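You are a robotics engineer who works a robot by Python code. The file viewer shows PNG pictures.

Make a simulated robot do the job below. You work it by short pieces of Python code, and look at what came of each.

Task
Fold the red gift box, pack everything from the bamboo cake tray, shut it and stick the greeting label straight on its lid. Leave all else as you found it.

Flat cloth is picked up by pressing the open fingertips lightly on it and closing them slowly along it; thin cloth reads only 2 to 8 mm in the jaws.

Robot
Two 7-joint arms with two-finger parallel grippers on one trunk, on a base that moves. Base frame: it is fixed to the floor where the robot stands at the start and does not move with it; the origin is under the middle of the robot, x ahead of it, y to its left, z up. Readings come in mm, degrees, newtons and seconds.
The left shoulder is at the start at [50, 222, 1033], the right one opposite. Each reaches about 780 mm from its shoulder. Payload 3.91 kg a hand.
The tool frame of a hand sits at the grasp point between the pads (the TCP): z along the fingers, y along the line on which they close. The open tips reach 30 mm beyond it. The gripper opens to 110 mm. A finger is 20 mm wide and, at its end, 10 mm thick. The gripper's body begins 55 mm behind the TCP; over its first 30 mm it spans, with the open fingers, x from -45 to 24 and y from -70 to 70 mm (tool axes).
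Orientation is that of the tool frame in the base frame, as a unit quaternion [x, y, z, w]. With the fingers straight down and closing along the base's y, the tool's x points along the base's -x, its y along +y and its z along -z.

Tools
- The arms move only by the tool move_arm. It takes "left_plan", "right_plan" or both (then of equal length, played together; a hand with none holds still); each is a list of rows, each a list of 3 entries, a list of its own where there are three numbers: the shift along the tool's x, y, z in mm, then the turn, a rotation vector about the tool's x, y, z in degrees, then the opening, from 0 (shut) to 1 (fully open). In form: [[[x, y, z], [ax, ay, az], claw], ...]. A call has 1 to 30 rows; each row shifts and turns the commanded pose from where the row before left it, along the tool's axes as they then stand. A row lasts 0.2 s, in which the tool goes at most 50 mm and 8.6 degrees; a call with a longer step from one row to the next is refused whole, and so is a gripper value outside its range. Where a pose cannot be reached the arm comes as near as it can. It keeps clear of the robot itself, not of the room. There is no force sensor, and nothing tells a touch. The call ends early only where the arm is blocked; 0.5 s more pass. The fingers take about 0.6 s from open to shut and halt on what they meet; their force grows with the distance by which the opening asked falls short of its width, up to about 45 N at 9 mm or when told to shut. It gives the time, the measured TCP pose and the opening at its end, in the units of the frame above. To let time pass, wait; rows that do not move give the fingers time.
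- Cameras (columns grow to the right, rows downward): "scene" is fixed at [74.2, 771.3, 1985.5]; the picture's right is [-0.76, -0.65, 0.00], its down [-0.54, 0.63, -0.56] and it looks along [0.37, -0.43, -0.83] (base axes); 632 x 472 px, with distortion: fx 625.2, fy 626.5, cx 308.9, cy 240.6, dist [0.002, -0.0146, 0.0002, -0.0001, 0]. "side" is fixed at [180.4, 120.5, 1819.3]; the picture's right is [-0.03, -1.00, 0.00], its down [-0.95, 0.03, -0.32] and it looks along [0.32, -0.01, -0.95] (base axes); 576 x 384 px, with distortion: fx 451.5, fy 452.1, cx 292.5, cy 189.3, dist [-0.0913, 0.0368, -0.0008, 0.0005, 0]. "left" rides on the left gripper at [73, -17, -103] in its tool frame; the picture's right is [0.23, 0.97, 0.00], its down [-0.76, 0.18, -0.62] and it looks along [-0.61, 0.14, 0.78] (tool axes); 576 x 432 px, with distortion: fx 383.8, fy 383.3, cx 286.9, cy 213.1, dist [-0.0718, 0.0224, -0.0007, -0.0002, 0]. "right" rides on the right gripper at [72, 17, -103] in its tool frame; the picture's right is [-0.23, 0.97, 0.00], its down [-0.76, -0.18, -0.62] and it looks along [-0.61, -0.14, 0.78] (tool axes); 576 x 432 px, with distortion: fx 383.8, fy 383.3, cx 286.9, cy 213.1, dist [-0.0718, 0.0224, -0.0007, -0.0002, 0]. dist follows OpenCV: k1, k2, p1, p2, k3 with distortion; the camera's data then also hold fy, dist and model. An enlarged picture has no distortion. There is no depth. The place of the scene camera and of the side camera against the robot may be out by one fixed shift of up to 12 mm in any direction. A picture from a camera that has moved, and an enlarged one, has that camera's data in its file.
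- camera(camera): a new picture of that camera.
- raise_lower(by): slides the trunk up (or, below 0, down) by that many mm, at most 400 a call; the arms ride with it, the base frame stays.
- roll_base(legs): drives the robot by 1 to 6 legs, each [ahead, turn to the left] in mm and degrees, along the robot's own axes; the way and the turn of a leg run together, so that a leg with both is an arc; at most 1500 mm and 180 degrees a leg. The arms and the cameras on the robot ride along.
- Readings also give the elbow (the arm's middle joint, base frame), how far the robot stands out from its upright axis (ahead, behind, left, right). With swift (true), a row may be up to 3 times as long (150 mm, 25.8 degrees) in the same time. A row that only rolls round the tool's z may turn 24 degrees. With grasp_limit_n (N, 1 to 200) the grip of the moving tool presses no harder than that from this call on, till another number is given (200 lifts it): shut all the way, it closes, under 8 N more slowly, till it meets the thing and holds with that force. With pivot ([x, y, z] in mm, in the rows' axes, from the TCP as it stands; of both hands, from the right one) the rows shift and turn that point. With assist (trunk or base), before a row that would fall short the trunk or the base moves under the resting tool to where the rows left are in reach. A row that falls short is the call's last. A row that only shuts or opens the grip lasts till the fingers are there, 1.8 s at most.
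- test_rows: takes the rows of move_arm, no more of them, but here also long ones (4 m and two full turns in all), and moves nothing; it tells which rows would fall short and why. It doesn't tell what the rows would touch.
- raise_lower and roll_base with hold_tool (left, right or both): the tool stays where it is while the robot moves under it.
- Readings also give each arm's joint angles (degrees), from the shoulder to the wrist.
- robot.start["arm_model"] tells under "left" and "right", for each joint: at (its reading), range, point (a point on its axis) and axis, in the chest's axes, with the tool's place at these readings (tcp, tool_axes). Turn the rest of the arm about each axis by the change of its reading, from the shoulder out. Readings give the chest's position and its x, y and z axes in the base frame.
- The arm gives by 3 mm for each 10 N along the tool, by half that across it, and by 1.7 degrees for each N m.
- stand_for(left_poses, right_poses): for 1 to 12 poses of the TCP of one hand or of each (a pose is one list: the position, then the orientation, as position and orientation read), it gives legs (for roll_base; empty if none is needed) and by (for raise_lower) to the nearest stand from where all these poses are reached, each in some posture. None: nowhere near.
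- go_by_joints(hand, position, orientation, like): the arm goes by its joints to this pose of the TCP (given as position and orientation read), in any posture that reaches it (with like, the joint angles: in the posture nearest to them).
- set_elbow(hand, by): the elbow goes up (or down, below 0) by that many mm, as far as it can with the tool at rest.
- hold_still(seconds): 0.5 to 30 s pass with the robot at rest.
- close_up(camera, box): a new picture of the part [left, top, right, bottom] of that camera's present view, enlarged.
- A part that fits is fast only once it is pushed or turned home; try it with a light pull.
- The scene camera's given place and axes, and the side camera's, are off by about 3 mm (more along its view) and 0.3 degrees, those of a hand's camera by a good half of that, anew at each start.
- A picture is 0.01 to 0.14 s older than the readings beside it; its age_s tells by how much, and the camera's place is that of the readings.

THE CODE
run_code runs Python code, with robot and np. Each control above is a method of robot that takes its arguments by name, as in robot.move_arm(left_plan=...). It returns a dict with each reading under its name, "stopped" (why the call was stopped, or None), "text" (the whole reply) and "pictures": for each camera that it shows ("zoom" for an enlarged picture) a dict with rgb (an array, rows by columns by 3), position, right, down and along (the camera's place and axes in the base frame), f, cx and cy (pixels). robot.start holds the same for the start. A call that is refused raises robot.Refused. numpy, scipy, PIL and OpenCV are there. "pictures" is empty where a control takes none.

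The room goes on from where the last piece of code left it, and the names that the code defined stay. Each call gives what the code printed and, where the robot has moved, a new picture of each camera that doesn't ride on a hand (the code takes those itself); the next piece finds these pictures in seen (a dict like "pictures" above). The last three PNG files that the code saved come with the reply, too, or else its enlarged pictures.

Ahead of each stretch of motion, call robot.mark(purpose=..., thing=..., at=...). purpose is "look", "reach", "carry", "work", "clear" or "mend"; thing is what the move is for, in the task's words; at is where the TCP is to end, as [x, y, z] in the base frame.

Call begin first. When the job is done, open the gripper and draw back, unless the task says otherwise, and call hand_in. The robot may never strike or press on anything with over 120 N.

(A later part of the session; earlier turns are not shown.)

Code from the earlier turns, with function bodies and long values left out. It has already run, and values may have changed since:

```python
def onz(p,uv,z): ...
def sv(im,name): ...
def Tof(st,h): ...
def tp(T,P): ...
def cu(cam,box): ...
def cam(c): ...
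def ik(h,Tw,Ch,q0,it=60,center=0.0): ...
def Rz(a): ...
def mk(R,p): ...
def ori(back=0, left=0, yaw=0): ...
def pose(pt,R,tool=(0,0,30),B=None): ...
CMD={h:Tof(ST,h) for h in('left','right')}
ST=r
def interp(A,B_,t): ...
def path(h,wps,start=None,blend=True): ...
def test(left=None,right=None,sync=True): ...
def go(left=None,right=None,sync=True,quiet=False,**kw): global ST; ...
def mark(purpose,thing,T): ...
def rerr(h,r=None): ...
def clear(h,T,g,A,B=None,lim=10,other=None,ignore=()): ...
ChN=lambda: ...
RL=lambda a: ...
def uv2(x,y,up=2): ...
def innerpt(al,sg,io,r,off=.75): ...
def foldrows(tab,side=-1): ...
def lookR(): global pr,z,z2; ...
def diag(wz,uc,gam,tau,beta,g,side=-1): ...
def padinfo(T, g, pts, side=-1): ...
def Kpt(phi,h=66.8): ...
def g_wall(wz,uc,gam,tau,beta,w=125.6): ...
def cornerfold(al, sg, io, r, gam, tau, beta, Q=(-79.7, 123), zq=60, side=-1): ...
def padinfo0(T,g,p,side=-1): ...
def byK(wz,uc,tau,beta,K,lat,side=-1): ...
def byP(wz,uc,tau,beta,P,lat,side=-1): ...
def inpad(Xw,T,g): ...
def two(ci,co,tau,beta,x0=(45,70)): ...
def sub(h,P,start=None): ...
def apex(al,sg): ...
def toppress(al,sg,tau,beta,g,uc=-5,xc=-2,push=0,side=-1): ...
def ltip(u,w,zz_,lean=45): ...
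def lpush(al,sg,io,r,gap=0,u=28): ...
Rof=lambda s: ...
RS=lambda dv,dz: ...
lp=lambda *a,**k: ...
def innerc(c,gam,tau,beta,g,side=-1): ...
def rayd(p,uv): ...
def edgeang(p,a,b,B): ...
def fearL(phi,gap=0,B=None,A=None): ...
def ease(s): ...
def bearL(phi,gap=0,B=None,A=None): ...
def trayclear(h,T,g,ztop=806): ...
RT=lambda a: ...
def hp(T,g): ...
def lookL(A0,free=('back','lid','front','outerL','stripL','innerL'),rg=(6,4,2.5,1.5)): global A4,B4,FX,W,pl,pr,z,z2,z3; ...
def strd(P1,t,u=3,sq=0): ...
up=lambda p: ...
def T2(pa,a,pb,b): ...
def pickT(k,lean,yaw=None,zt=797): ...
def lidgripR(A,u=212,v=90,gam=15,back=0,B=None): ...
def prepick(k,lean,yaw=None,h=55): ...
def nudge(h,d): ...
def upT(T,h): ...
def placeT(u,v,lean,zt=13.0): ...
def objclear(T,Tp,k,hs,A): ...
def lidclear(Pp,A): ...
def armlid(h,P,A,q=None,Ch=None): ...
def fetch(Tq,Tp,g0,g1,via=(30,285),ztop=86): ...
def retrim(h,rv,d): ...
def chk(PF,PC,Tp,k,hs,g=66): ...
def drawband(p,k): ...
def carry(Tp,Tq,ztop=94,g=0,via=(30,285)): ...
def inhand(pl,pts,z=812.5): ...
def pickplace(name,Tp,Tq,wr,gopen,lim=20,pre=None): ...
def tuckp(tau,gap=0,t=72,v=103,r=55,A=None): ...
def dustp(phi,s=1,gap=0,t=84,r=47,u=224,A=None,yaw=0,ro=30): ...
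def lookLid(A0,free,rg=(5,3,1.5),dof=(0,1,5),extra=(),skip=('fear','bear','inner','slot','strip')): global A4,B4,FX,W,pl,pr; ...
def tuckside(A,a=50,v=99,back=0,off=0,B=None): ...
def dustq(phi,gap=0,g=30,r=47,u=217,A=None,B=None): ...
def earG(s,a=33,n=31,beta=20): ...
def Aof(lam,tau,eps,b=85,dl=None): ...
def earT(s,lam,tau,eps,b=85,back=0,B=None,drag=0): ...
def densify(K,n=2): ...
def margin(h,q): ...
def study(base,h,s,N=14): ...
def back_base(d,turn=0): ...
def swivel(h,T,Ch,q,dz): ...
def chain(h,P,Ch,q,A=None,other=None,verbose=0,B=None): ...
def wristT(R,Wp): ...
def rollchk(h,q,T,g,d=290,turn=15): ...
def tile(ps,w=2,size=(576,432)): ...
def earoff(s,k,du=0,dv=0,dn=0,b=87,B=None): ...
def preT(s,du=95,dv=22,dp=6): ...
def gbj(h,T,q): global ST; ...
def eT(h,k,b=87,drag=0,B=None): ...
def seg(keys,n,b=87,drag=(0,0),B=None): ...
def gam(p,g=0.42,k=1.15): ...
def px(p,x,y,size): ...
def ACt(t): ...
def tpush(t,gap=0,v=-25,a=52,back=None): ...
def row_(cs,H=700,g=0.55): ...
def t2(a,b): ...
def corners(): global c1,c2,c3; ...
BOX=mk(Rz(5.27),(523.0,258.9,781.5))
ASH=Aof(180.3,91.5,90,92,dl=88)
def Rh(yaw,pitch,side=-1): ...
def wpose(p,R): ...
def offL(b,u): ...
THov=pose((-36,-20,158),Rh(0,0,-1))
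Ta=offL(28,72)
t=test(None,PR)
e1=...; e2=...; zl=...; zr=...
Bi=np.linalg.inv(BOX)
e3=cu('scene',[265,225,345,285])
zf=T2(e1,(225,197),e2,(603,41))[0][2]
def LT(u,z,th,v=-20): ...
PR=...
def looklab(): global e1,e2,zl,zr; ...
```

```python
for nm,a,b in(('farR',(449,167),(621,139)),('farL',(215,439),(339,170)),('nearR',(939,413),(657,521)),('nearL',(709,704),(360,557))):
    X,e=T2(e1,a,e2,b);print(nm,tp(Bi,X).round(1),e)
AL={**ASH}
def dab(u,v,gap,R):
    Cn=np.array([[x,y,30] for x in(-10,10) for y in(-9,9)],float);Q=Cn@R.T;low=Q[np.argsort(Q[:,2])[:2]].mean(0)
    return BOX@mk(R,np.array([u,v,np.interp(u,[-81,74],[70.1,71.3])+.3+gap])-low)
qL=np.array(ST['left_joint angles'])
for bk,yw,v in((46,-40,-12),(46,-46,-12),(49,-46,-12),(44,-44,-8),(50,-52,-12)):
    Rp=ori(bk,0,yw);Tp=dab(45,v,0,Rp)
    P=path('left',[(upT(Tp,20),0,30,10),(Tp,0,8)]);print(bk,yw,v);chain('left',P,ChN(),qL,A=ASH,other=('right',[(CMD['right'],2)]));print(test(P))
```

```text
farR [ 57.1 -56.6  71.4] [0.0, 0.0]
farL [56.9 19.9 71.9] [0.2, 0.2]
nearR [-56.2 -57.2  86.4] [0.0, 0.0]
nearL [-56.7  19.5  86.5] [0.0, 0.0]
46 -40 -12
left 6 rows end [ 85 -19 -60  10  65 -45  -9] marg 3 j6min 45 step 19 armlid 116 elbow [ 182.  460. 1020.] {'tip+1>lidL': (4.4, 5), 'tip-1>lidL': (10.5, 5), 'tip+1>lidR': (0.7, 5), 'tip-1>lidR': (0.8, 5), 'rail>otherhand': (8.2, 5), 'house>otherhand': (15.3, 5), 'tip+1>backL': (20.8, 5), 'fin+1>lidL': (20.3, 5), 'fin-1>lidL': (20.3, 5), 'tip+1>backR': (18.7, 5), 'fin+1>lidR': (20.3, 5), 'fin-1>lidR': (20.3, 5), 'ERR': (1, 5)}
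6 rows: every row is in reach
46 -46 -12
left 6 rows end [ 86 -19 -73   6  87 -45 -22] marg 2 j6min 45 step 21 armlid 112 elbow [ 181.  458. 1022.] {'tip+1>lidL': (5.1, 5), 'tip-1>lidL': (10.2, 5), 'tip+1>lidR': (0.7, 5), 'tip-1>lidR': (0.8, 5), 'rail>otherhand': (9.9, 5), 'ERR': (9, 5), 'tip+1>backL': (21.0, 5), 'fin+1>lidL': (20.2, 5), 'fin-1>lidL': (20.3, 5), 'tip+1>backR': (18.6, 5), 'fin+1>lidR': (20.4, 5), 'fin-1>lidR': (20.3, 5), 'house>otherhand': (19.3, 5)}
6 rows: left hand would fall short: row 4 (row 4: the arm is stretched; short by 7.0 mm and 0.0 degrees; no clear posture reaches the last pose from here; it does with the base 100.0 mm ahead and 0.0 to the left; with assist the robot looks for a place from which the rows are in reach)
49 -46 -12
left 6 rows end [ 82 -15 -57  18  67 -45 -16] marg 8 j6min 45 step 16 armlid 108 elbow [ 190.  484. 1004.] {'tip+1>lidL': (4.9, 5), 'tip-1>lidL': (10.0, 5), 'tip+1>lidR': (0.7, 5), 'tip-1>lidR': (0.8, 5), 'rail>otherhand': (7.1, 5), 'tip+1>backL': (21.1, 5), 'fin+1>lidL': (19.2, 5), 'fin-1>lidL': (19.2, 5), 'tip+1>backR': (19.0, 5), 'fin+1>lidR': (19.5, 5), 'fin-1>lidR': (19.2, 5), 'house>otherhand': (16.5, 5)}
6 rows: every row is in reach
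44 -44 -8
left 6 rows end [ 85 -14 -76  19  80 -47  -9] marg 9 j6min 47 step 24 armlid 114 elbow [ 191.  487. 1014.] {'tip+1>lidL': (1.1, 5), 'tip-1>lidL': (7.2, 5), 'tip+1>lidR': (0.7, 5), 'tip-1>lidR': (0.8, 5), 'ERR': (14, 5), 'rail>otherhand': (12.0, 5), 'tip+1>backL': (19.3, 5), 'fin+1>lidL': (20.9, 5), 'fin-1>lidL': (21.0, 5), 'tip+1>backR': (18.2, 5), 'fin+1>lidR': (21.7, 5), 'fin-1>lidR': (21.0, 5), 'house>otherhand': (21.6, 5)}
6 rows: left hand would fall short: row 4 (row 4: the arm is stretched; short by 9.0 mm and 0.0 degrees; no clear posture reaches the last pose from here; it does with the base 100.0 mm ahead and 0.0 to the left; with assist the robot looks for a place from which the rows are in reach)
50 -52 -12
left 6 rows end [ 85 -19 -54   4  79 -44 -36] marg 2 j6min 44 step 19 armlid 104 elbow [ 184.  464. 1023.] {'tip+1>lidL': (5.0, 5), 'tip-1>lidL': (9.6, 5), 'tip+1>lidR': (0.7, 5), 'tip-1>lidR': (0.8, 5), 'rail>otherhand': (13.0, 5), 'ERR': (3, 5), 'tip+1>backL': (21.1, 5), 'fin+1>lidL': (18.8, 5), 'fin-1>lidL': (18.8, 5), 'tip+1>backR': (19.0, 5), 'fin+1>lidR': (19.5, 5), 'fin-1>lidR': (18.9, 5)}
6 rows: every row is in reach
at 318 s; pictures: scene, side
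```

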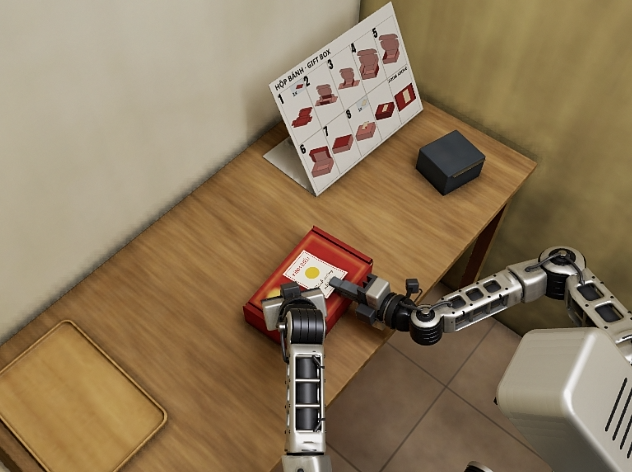

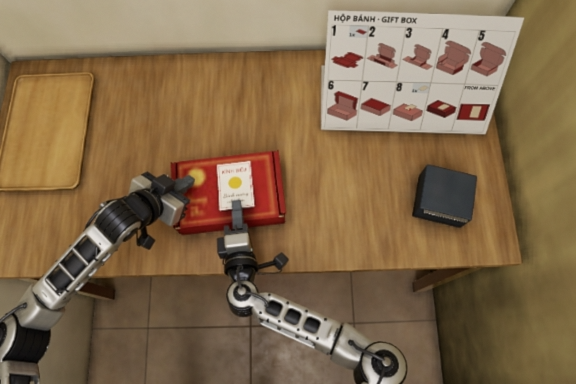

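```python
for bk,yw,u,v in((52,-42,45,-4),(52,-46,44,-2),(50,-42,44,-2),(53,-48,45,-6),(52,-44,42,-8)):
    Rp=ori(bk,0,yw);Tp=dab(u,v,0,Rp)
    P=path('left',[(upT(Tp,20),0,30,10),(Tp,0,8)]);q=qL
    for T,g in P: q,ep,er,Pp=ik('left',T,ChN(),q)
    print(bk,yw,u,v,q.round(),round(ep,1),{k:x for k,x in clear('left',Tp,0,ASH,lim=25,other=('right',CMD['right'],8)).items() if k[:3] not in('tip','fin')})
```

```text
52 -42 45 -4 [ 77.  -7. -62.  35.  57. -44.   1.] 0.0 {'cam>frontL': 21.0, 'cam>lidL': 18.5, 'cam>tuckL': 19.3, 'cam>dustL': 24.3, 'cam>stripL': 24.7, 'cam>innerL': 24.7, 'rail>otherhand': 3.2, 'house>otherhand': 12.4}
52 -46 44 -2 [ 77.  -7. -60.  33.  63. -44.  -8.] 0.0 {'cam>frontL': 21.2, 'cam>lidL': 18.5, 'cam>tuckL': 19.3, 'cam>fearL': 21.8, 'cam>dustL': 19.4, 'cam>tearL': 23.2, 'cam>outerL': 21.9, 'cam>stripL': 17.5, 'cam>innerL': 18.0, 'rail>otherhand': 10.0, 'house>otherhand': 20.1}
50 -42 44 -2 [ 78.  -8. -61.  32.  59. -46.  -1.] 0.0 {'cam>lidL': 23.5, 'cam>tuckL': 24.9, 'rail>otherhand': 5.5, 'house>otherhand': 14.9}
53 -48 45 -6 [ 77.  -8. -58.  31.  66. -43. -13.] 0.0 {'cam>frontL': 19.7, 'cam>lidL': 15.7, 'cam>tuckL': 17.4, 'cam>fearL': 18.7, 'cam>dustL': 16.6, 'cam>tearL': 20.5, 'cam>outerL': 19.1, 'cam>stripL': 13.5, 'cam>innerL': 14.1, 'rail>otherhand': 9.4, 'house>otherhand': 19.8}
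52 -44 42 -8 [ 77.  -8. -61.  34.  59. -44.  -3.] 0.0 {'cam>frontL': 20.9, 'cam>lidL': 18.5, 'cam>tuckL': 19.3, 'cam>dustL': 23.9, 'cam>stripL': 24.0, 'cam>innerL': 24.0, 'rail>otherhand': 1.6, 'house>otherhand': 11.6}
at 318 s; pictures: none, as the robot has not moved
```

```python
Rp=ori(52,0,-46);Tp=dab(44,-2,-2.2,Rp)
P=path('left',[(dab(42,2,18,Rp),0,26,10),(dab(44,-2,3,Rp),0,12)])+[(dab(44,-2,0,Rp),0),(Tp,0)]
t=test(P);print(t)
if 'every row' in t:
    mark('work','greeting label',Tp);go(P);print(rerr('left'))
    zl=cam('left');e2=cu('side',[190,145,300,235]);sv(up(zl),'a.png');sv(up(e2),'c.png')
```

```text
7 rows: every row is in reach
stopped None t 320.1 chest [-143.6, 355.6, 1033.8] out [726.0, 293.0, 293.0, 452.0]
  left tip(box) [48.8 -7.3 78.9] meas-cmd(box) [ 0.5 -0.9  1.8] ang 0.2 w 0.1 q [ 77  -7 -59  33  62 -44  -8] elbow [194.7, 521.8, 977.9]
  right tip(box) [-40.3 -21.   82.3] meas-cmd(box) [ 0.1 -1.  -0.3] ang 0.1 w 0.0 q [ 68  38 -84 103  -6 -59  -3] elbow [128.9, -36.2, 942.4]
[-0.1 -0.1  0.2]
at 320 s; pictures: scene, side, a.png, c.png
```

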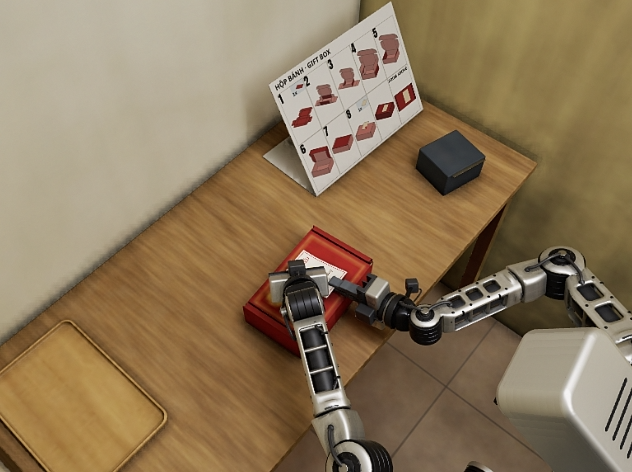

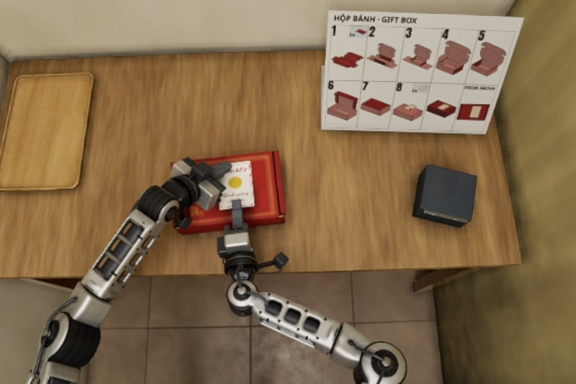

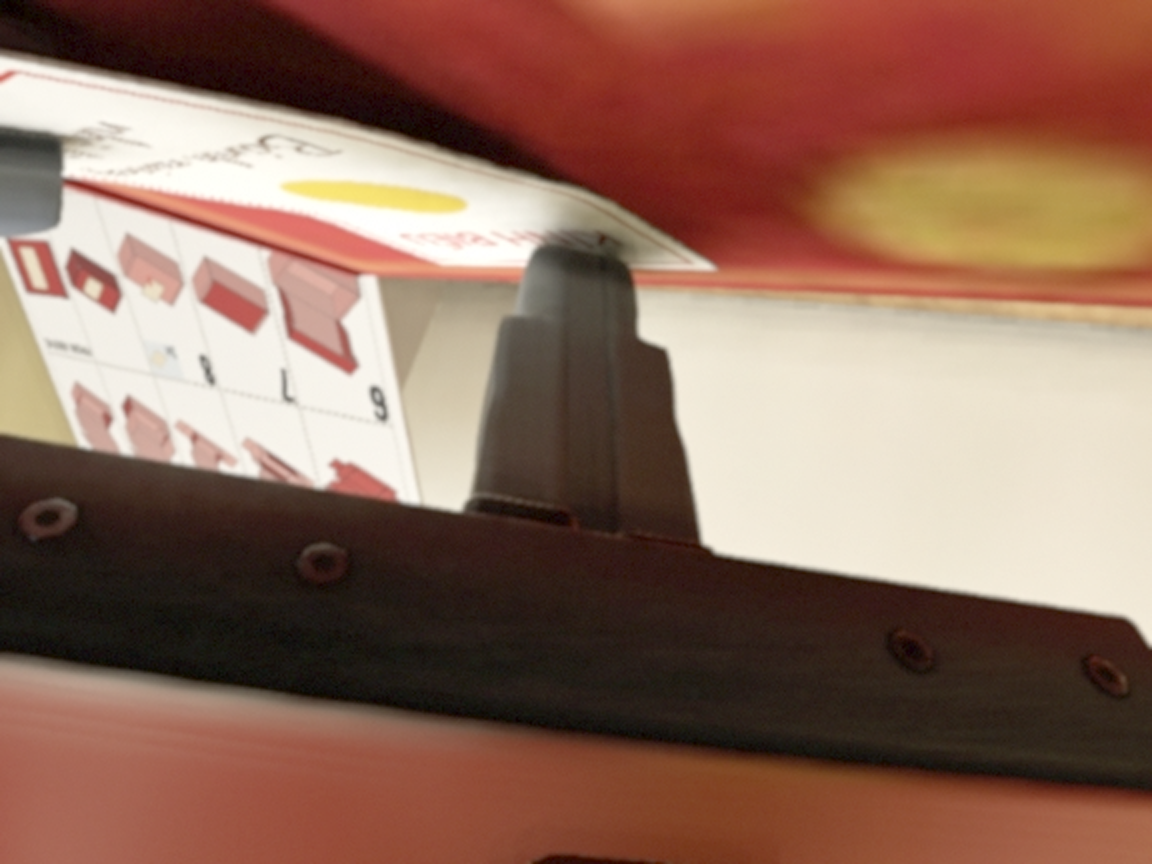

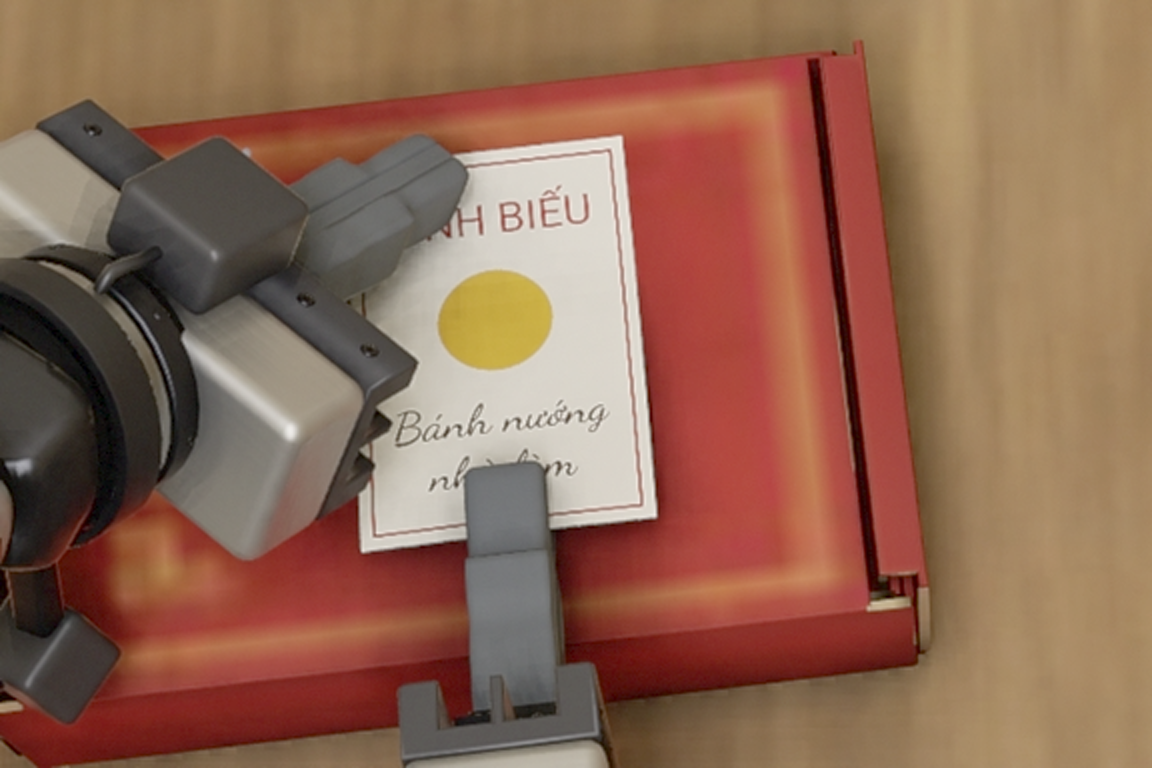

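```python
Tp=dab(44,-2,-3.2,Rp)
R1=CMD['right'];Ra=upT(R1,2.8);Rb=Ra@mk(np.eye(3),(0,0,-24));Rc_=pose((-112,-52,100),Rh(0,13,-1))
PR=[(R1,0),(Ra,7),(Ra@mk(np.eye(3),(0,0,-7)),7),(Ra@mk(np.eye(3),(0,0,-15)),7),(Rb,7)]+path('right',[(Rc_,12,22)],start=(Rb,7))
chain('right',PR,ChN(),np.array(ST['right_joint angles']),A=ASH,other=('left',[(Tp,0)]))
mark('clear','greeting label',Rc_);go([(Tp,0)],PR,sync=False);print(rerr('left'))
zl=cam('left');e2=cu('side',[190,145,300,235]);e1=cu('scene',[265,235,375,320]);sv(up(zl),'a.png');sv(up(e1),'b.png');sv(up(e2),'c.png')
```

```text
right 8 rows end [ 66  51 -84 122  -7 -65  -3] marg 22 j6min 59 step 4 armlid 138 elbow [ 89. -87. 953.] {'tip+1>frontL': (17.0, 3), 'fin+1>frontL': (13.3, 1), 'tip+1>lidL': (10.3, 1), 'fin+1>lidL': (10.8, 1), 'tip-1>lidL': (16.0, 0), 'fin-1>lidL': (21.5, 0), 'tip+1>tuckL': (15.3, 4), 'fin+1>tuckL': (12.1, 2), 'tip+1>frontR': (12.3, 5), 'fin+1>frontR': (8.6, 1), 'tip+1>lidR': (2.2, 1), 'fin+1>lidR': (3.8, 1), 'tip-1>lidR': (12.5, 0), 'fin-1>lidR': (19.0, 0), 'tip+1>tuckR': (10.8, 5), 'fin+1>tuckR': (6.5, 2), 'tip+1>otherhand': (17.0, 0), 'fin+1>otherhand': (19.1, 0), 'tip-1>otherhand': (7.7, 3), 'fin-1>otherhand': (9.8, 1)}
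stopped None t 322.3 chest [-144.5, 355.3, 1032.2] out [727.0, 293.0, 293.0, 502.0]
  left tip(box) [49.1 -6.8 78.8] meas-cmd(box) [ 0.7 -0.4  2.7] ang 0.3 w 0.1 q [ 77  -7 -59  33  62 -44  -8] elbow [195.2, 522.5, 976.6]
  right tip(box) [-111.8  -51.7  100.3] meas-cmd(box) [0.2 0.3 0.3] ang 0.2 w 11.9 q [ 67  51 -84 122  -6 -65  -3] elbow [88.8, -89.4, 951.5]
[-0.1 -0.2  0.2]
at 322 s; pictures: scene, side, a.png, b.png, c.png
```

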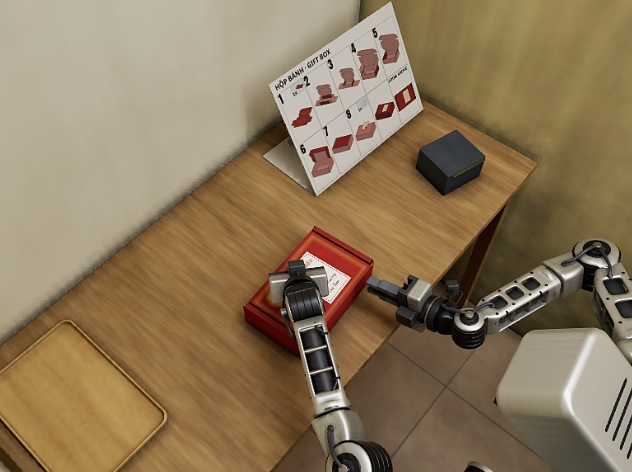

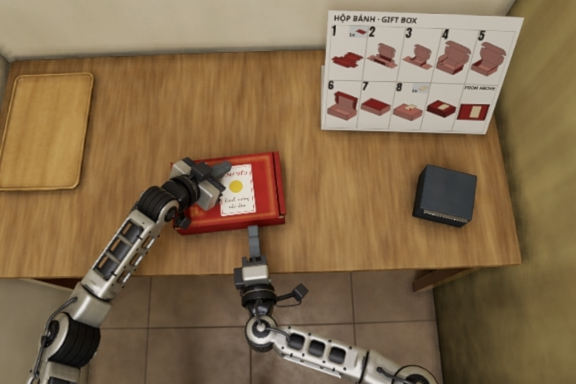

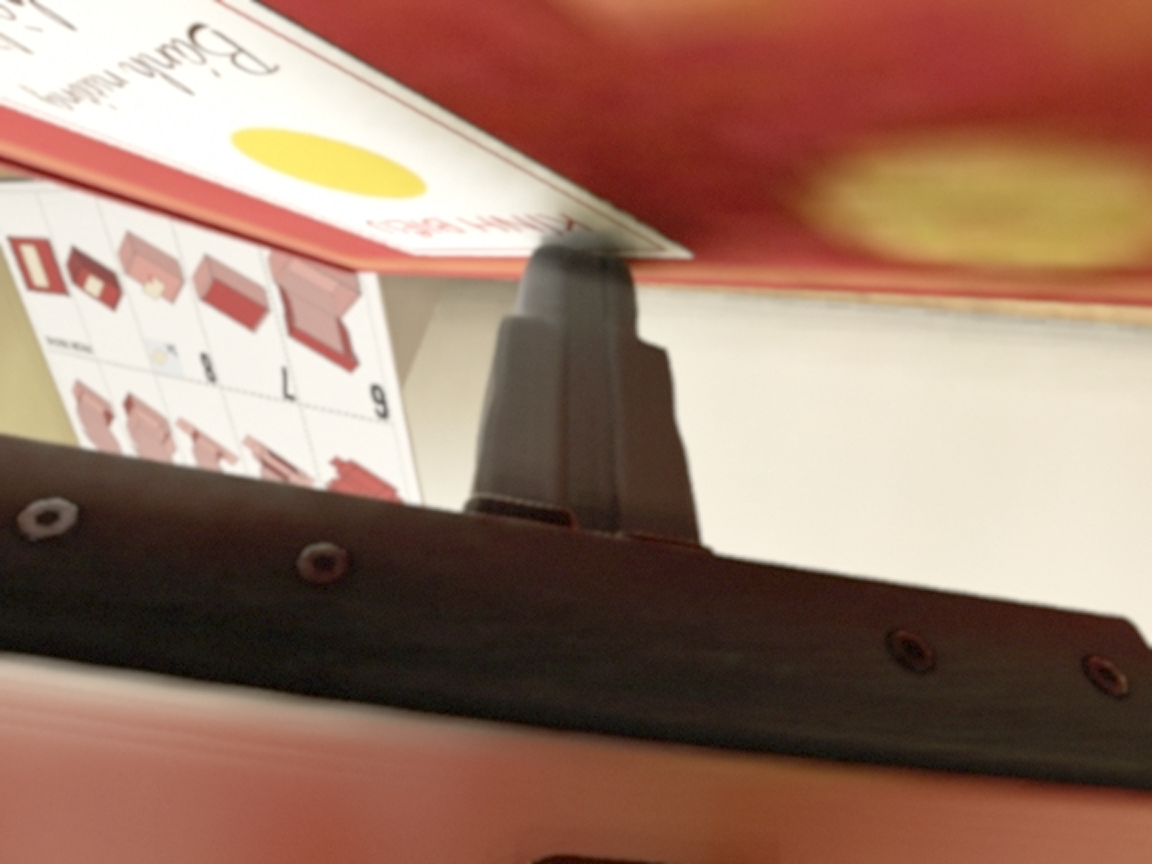

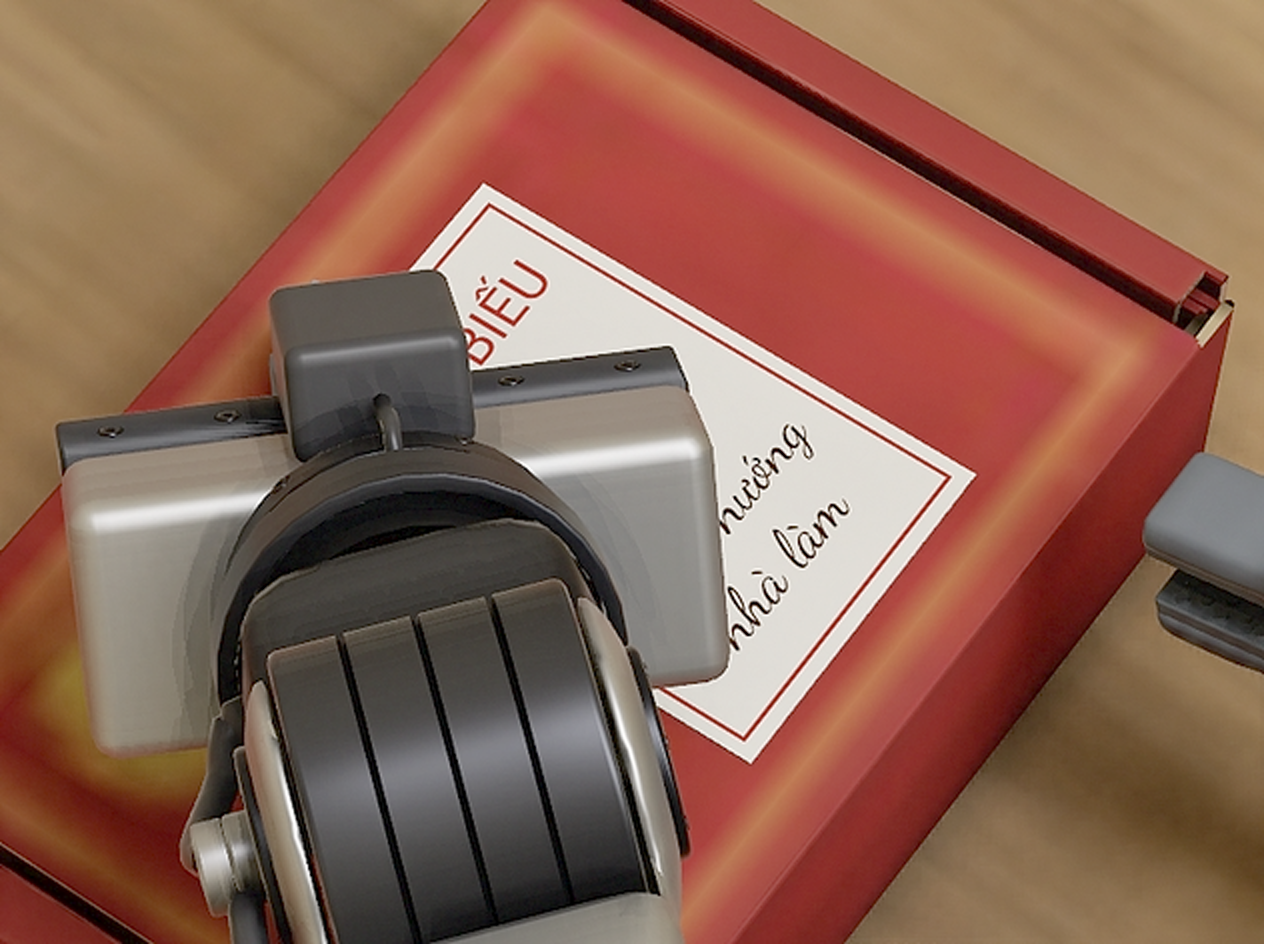

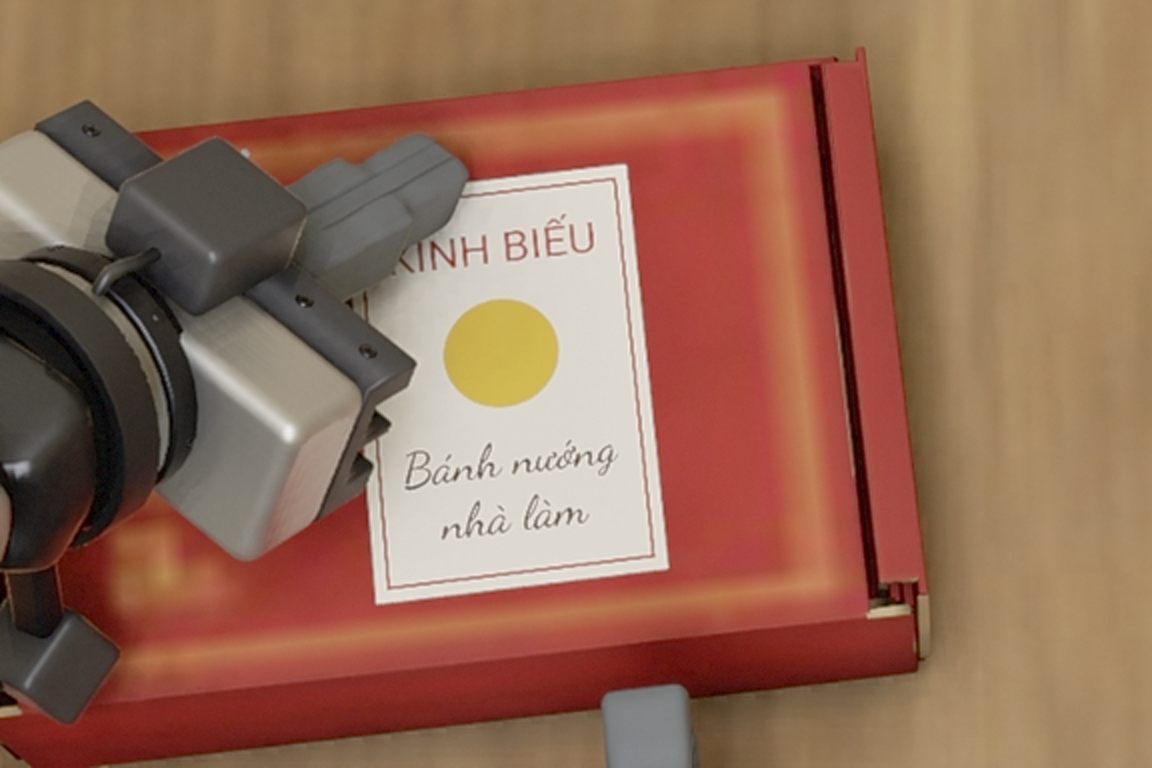

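```python
def meas(e2,lab,wall):
    Wp=np.array([onz(e2,uv2(*p),851.3) for p in wall]);yaw=np.degrees(np.arctan2(*(Wp[0]-Wp[1])[[1,0]]))
    c=Wp.mean(0)+Rz(yaw)@np.array([0,124.65,0]);B=mk(Rz(yaw),(c[0],c[1],781.5));print('box',c[:2].round(1),round(yaw,2))
    Q=tp(np.linalg.inv(B),[onz(e2,uv2(*p),852.4) for p in lab]);print(Q[:,:2].round(1).tolist());return B,Q
B_,Q=meas(e2,[(626,164),(668,569),(376,604)],[(863,47),(928,595)])
print('edge angles',np.degrees(np.arctan2(Q[0,1]-Q[1,1],Q[0,0]-Q[1,0])),np.degrees(np.arctan2(Q[1,0]-Q[2,0],Q[2,1]-Q[1,1])))
z1=cu('left',[220,60,380,180]);z2=cu('left',[100,0,260,120]);zr=cam('right')
sv(tile([z1,z2],size=(760,570)),'a.png');sv(up(zr),'b.png')
```

```text
box [521.9 258.8] 5.23
[[51.1, -57.2], [-63.6, -58.1], [-64.1, 18.2]]
edge angles 0.4149157919940045 0.33647763664723906
at 322 s; pictures: a.png, b.png
```

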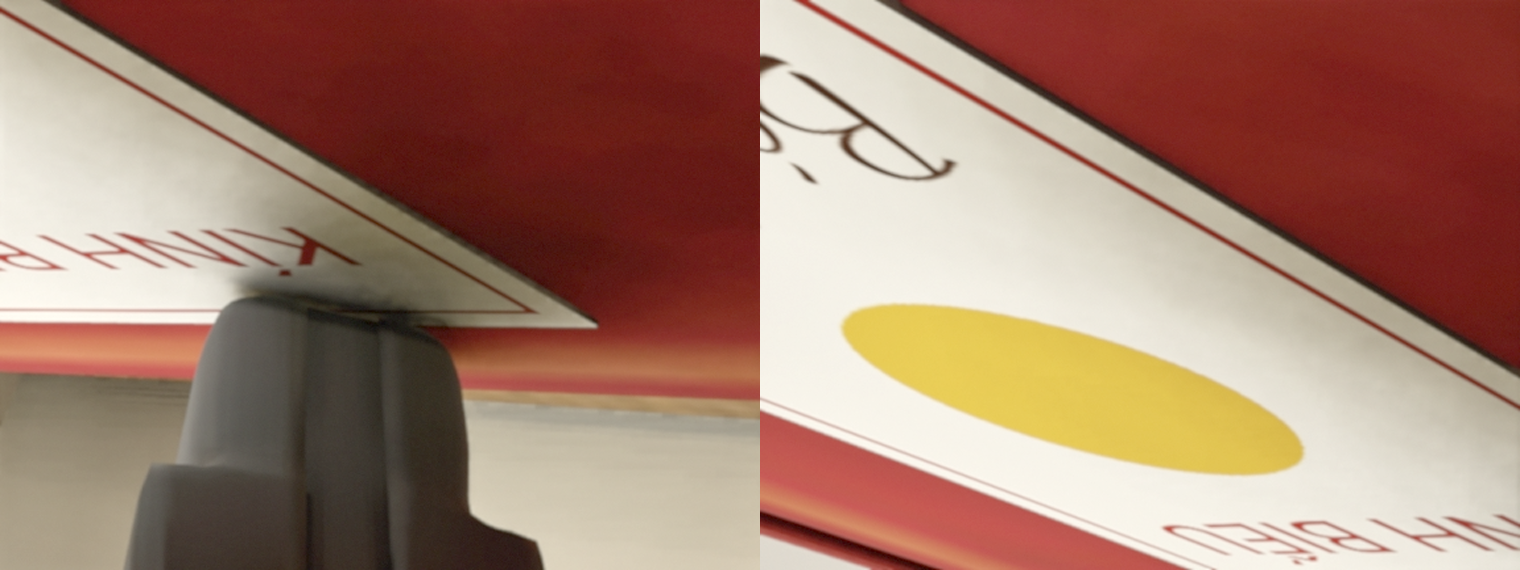

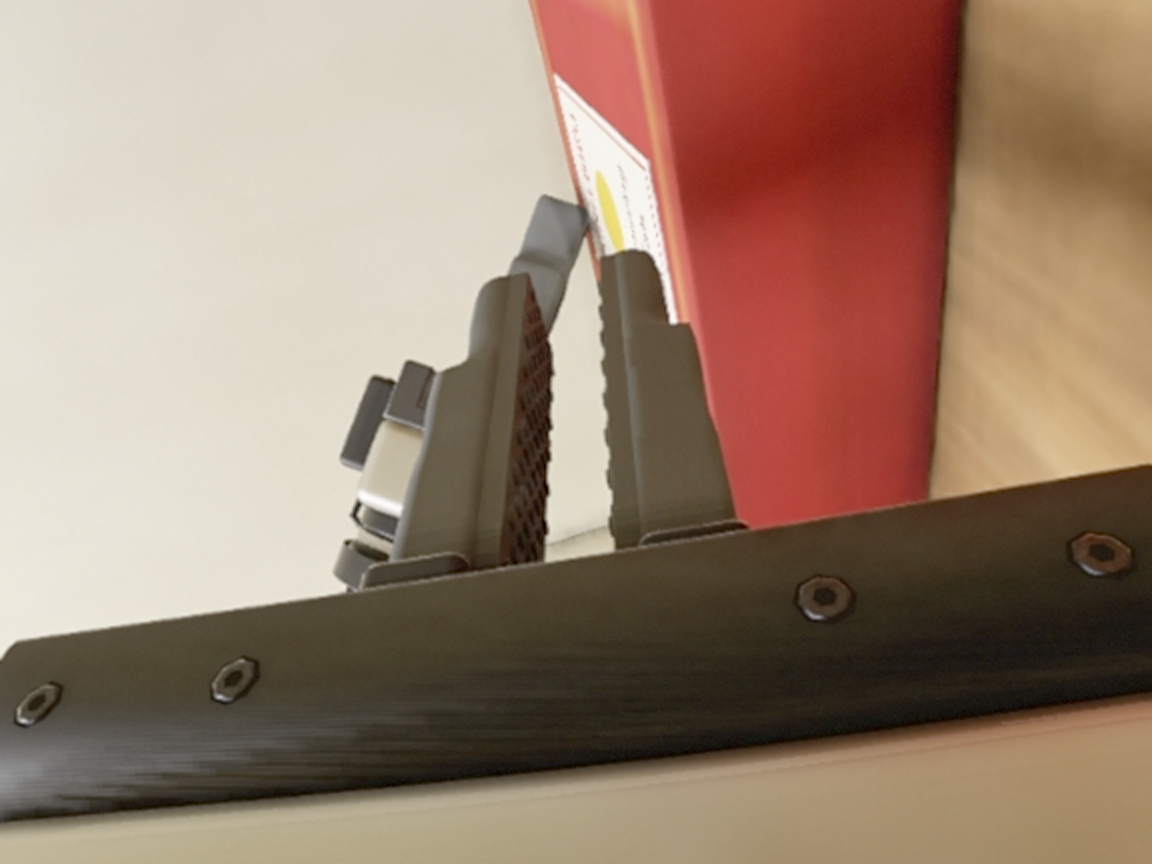

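```python
BOX=mk(Rz(5.23),(521.9,258.8,781.5))
z3=cu('right',[255,75,335,135]);sv(gam(z3,0.9,1.0),'a.png')
TL=Tof(ST,'left');print(tp(np.linalg.inv(BOX)@TL,[(10,9,30),(10,-9,30),(10,0,30)]))
```

```text
[[52.4  3.9 70.9]
 [39.5 -8.7 70.9]
 [46.  -2.4 70.9]]
at 322 s; pictures: a.png
```

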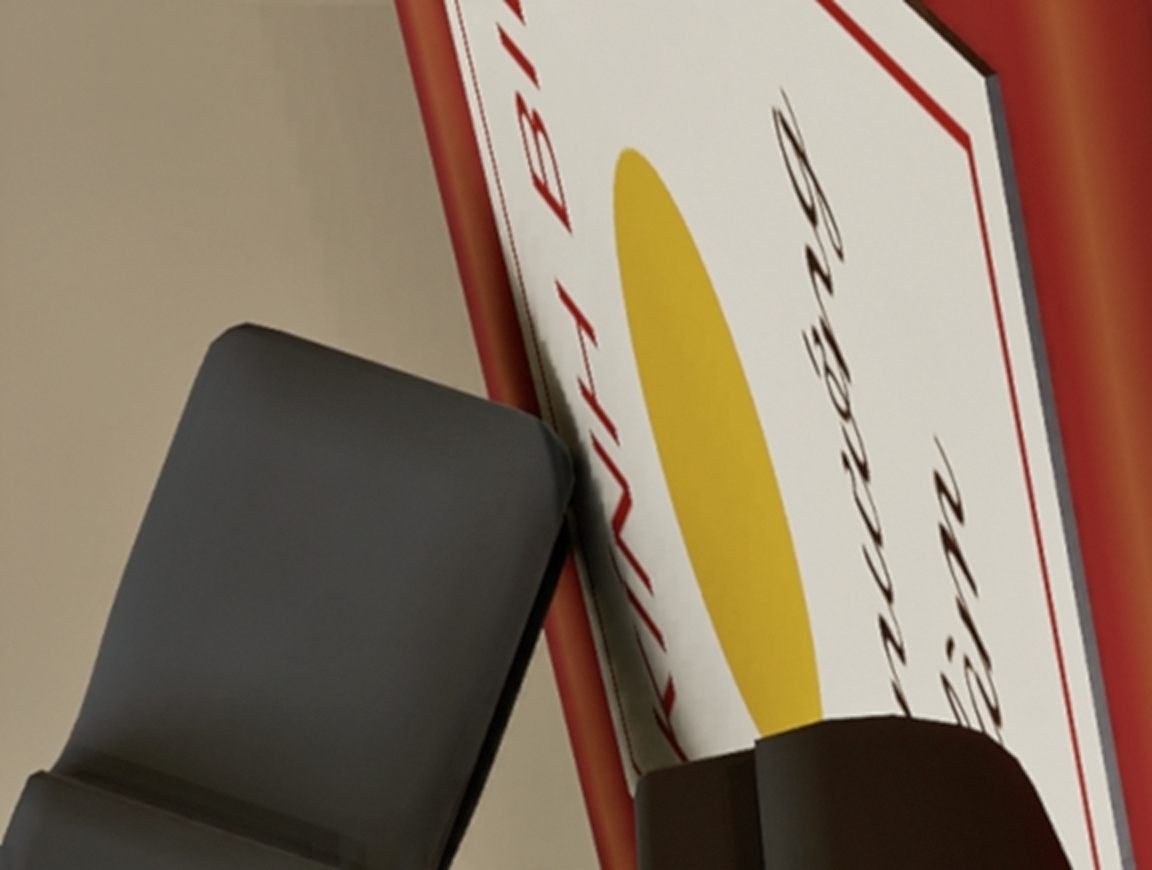

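```python
P=[(dab(u,v,-2.5,ori(bk,0,yw)),0) for u,v,bk,yw in((41,-2.5,51.5,-45.5),(36,-3.5,51,-45),(31,-5,50,-44))]
mark('work','greeting label',P[-1][0]);go(P);print(rerr('left'))
e2=cu('side',[190,145,300,235]);sv(up(e2),'c.png');zl=cam('left');sv(up(zl),'a.png')
```

```text
stopped None t 323.3 chest [-144.4, 355.2, 1032.2] out [714.0, 293.0, 293.0, 502.0]
  left tip(box) [ 35.  -11.3  78.2] meas-cmd(box) [-0.7 -1.8  1.7] ang 0.2 w 0.1 q [ 77  -6 -61  39  57 -47   1] elbow [194.1, 528.0, 972.6]
  right tip(box) [-110.5  -52.1  100.1] meas-cmd(box) [0.4 0.  0.1] ang 0.2 w 11.9 q [ 67  51 -84 122  -6 -65  -3] elbow [88.8, -89.4, 951.5]
[-0.1 -0.2 -0.1]
at 323 s; pictures: scene, side, c.png, a.png
```

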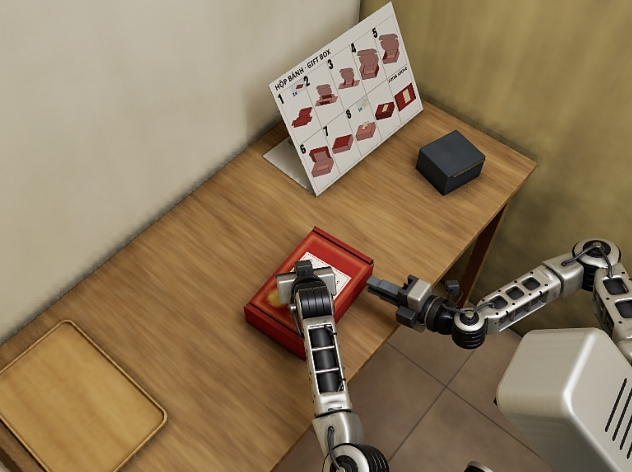

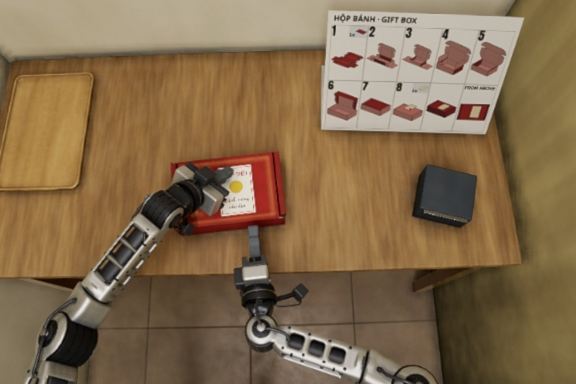

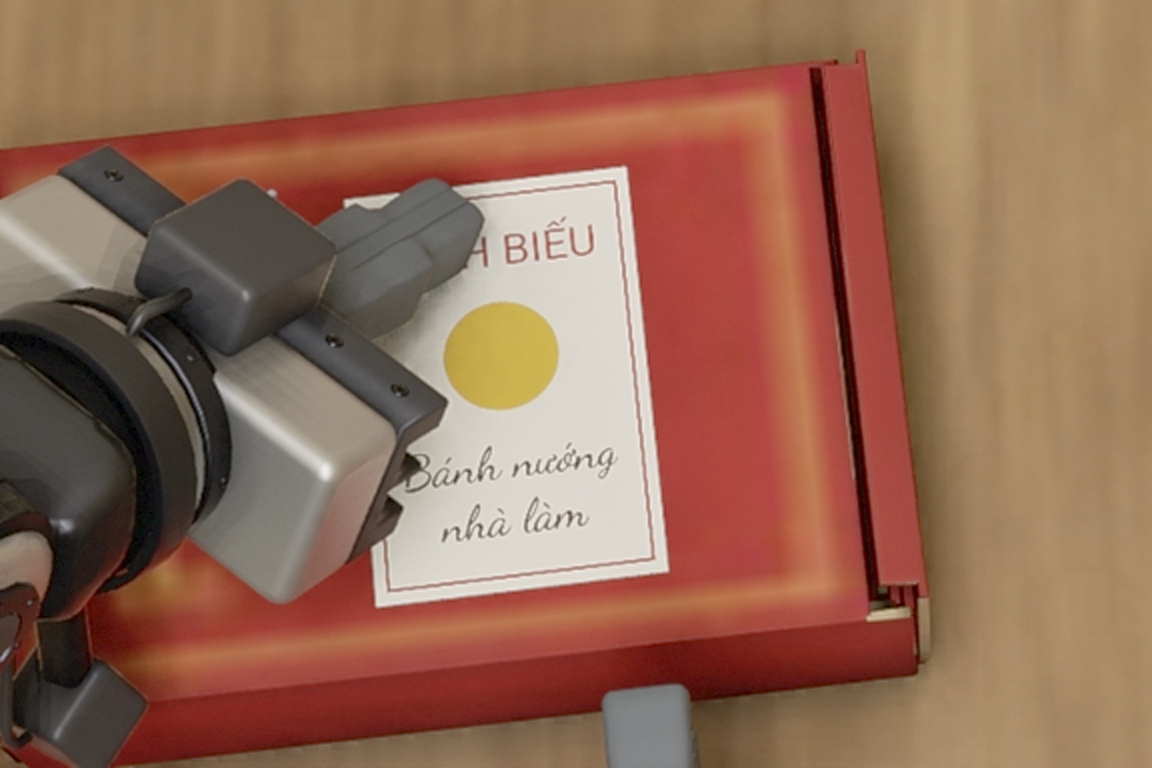

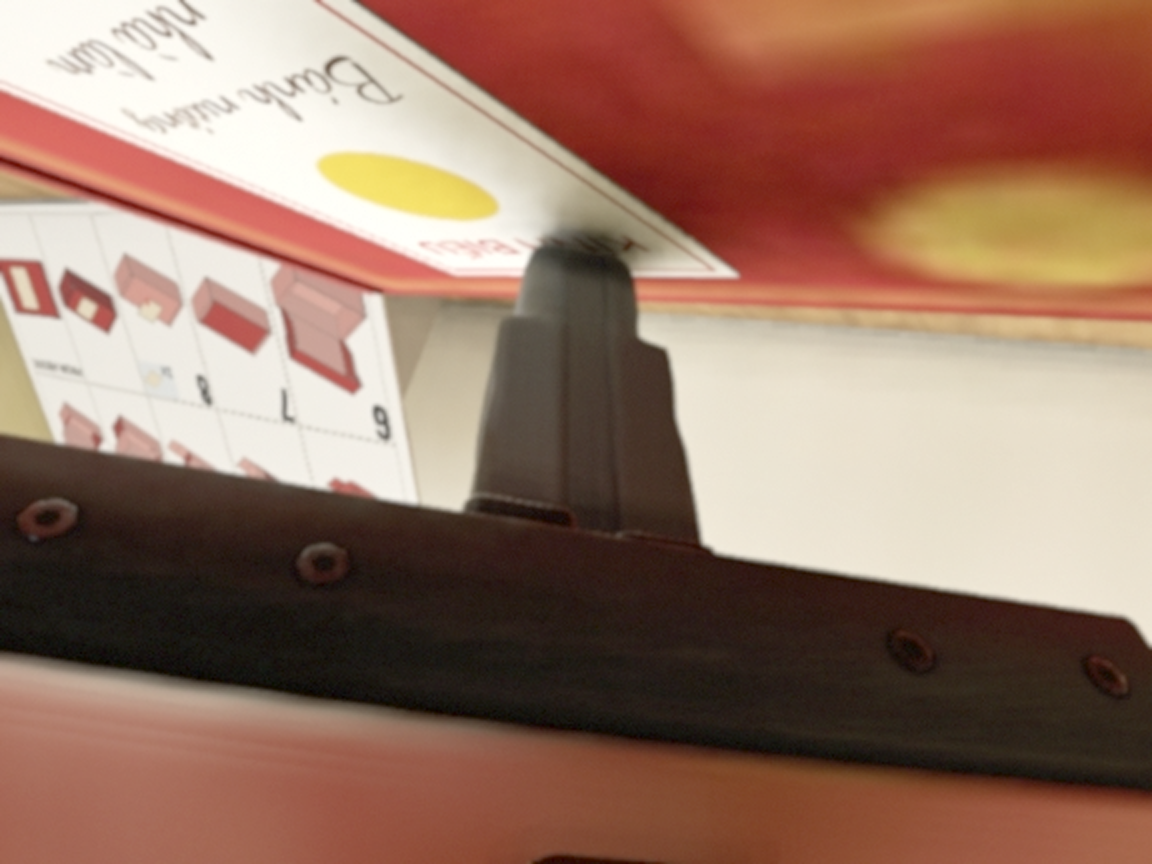

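```python
BOX=mk(Rz(5.23),(521.2,258.75,781.5))
TB=pose((-85.6,-72,54),Rh(0,13,-1))
PR=path('right',[(pose((-98,-68,62),Rh(0,13,-1)),0,22,8),(TB,0,9)])
n=10;S_L=[]
for f in np.arange(1,n+1)/n:
    S_L.append((dab(31.7-88.2*f,-5-14.5*min(1,f*2.5),-3.1,ori(50-18*f,0,-44-11*f)),0))
chain('right',PR,ChN(),np.array(ST['right_joint angles']),A=ASH,other=('left',[(CMD['left'],0)]))
PL=[(CMD['left'],0)]*len(PR)+S_L+[S_L[-1]]
chain('left',PL,ChN(),np.array(ST['left_joint angles']),A=ASH,other=('right',[(TB,0)]))
cm=min([clear('left',T,0,ASH,lim=40,other=('right',TB,0)).get(k+'>otherhand',40) for T,g in S_L for k in('rail','house','cam','motor')]);print(cm)
t=test(PL,PR,sync=False);print(t)
if 'every row' in t and cm>8:
    mark('work','greeting label',S_L[-1][0]);go(PL,PR,sync=False);print(rerr('left'),rerr('right'))
    e2=cu('side',[190,145,300,235]);sv(up(e2),'c.png');zl=cam('left');sv(up(zl),'a.png')
```

```text
right 4 rows end [ 62  50 -86 113 -13 -57   2] marg 24 j6min 57 step 3 armlid 175 elbow [ 85. -85. 938.] {'tip+1>frontR': (2.0, 3), 'tip-1>frontR': (0.0, 3), 'tip+1>lidR': (14.6, 2), 'tip-1>lidR': (5.0, 3), 'tip+1>tuckR': (3.6, 3), 'tip-1>tuckR': (1.1, 3), 'rail>table': (15.6, 3), 'house>table': (21.0, 3)}
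left 15 rows end [ 80  -8 -63  46  63 -70  -1] marg 15 j6min 47 step 2 armlid 103 elbow [196. 518. 989.] {'tip+1>lidL': (0.3, 0), 'fin+1>lidL': (16.3, 0), 'tip-1>lidL': (2.7, 0), 'fin-1>lidL': (16.3, 0), 'cam>lidL': (21.0, 0), 'tip+1>lidR': (0.0, 13), 'fin+1>lidR': (17.1, 5), 'tip-1>lidR': (0.1, 13), 'fin-1>lidR': (16.4, 0), 'tip-1>frontR': (17.9, 13), 'tip-1>tuckR': (14.9, 13)}
25.7
15 rows: every row is in reach
stopped None t 326.5 chest [-144.5, 355.3, 1032.5] out [644.0, 293.0, 293.0, 501.0]
  left tip(box) [-50.8 -26.1  77.8] meas-cmd(box) [0.6 0.4 4.9] ang 0.5 w 0.1 q [ 80  -8 -65  46  64 -69   0] elbow [199.9, 519.7, 992.0]
  right tip(box) [-87.1 -72.6  53.6] meas-cmd(box) [-1.5 -0.6 -0.4] ang 0.2 w 0.0 q [ 62  51 -86 113 -14 -57   3] elbow [81.6, -83.2, 940.7]
[-0.2 -0.4  0.3] [-0.1 -0.  -0.1]
at 326 s; pictures: scene, side, c.png, a.png
```

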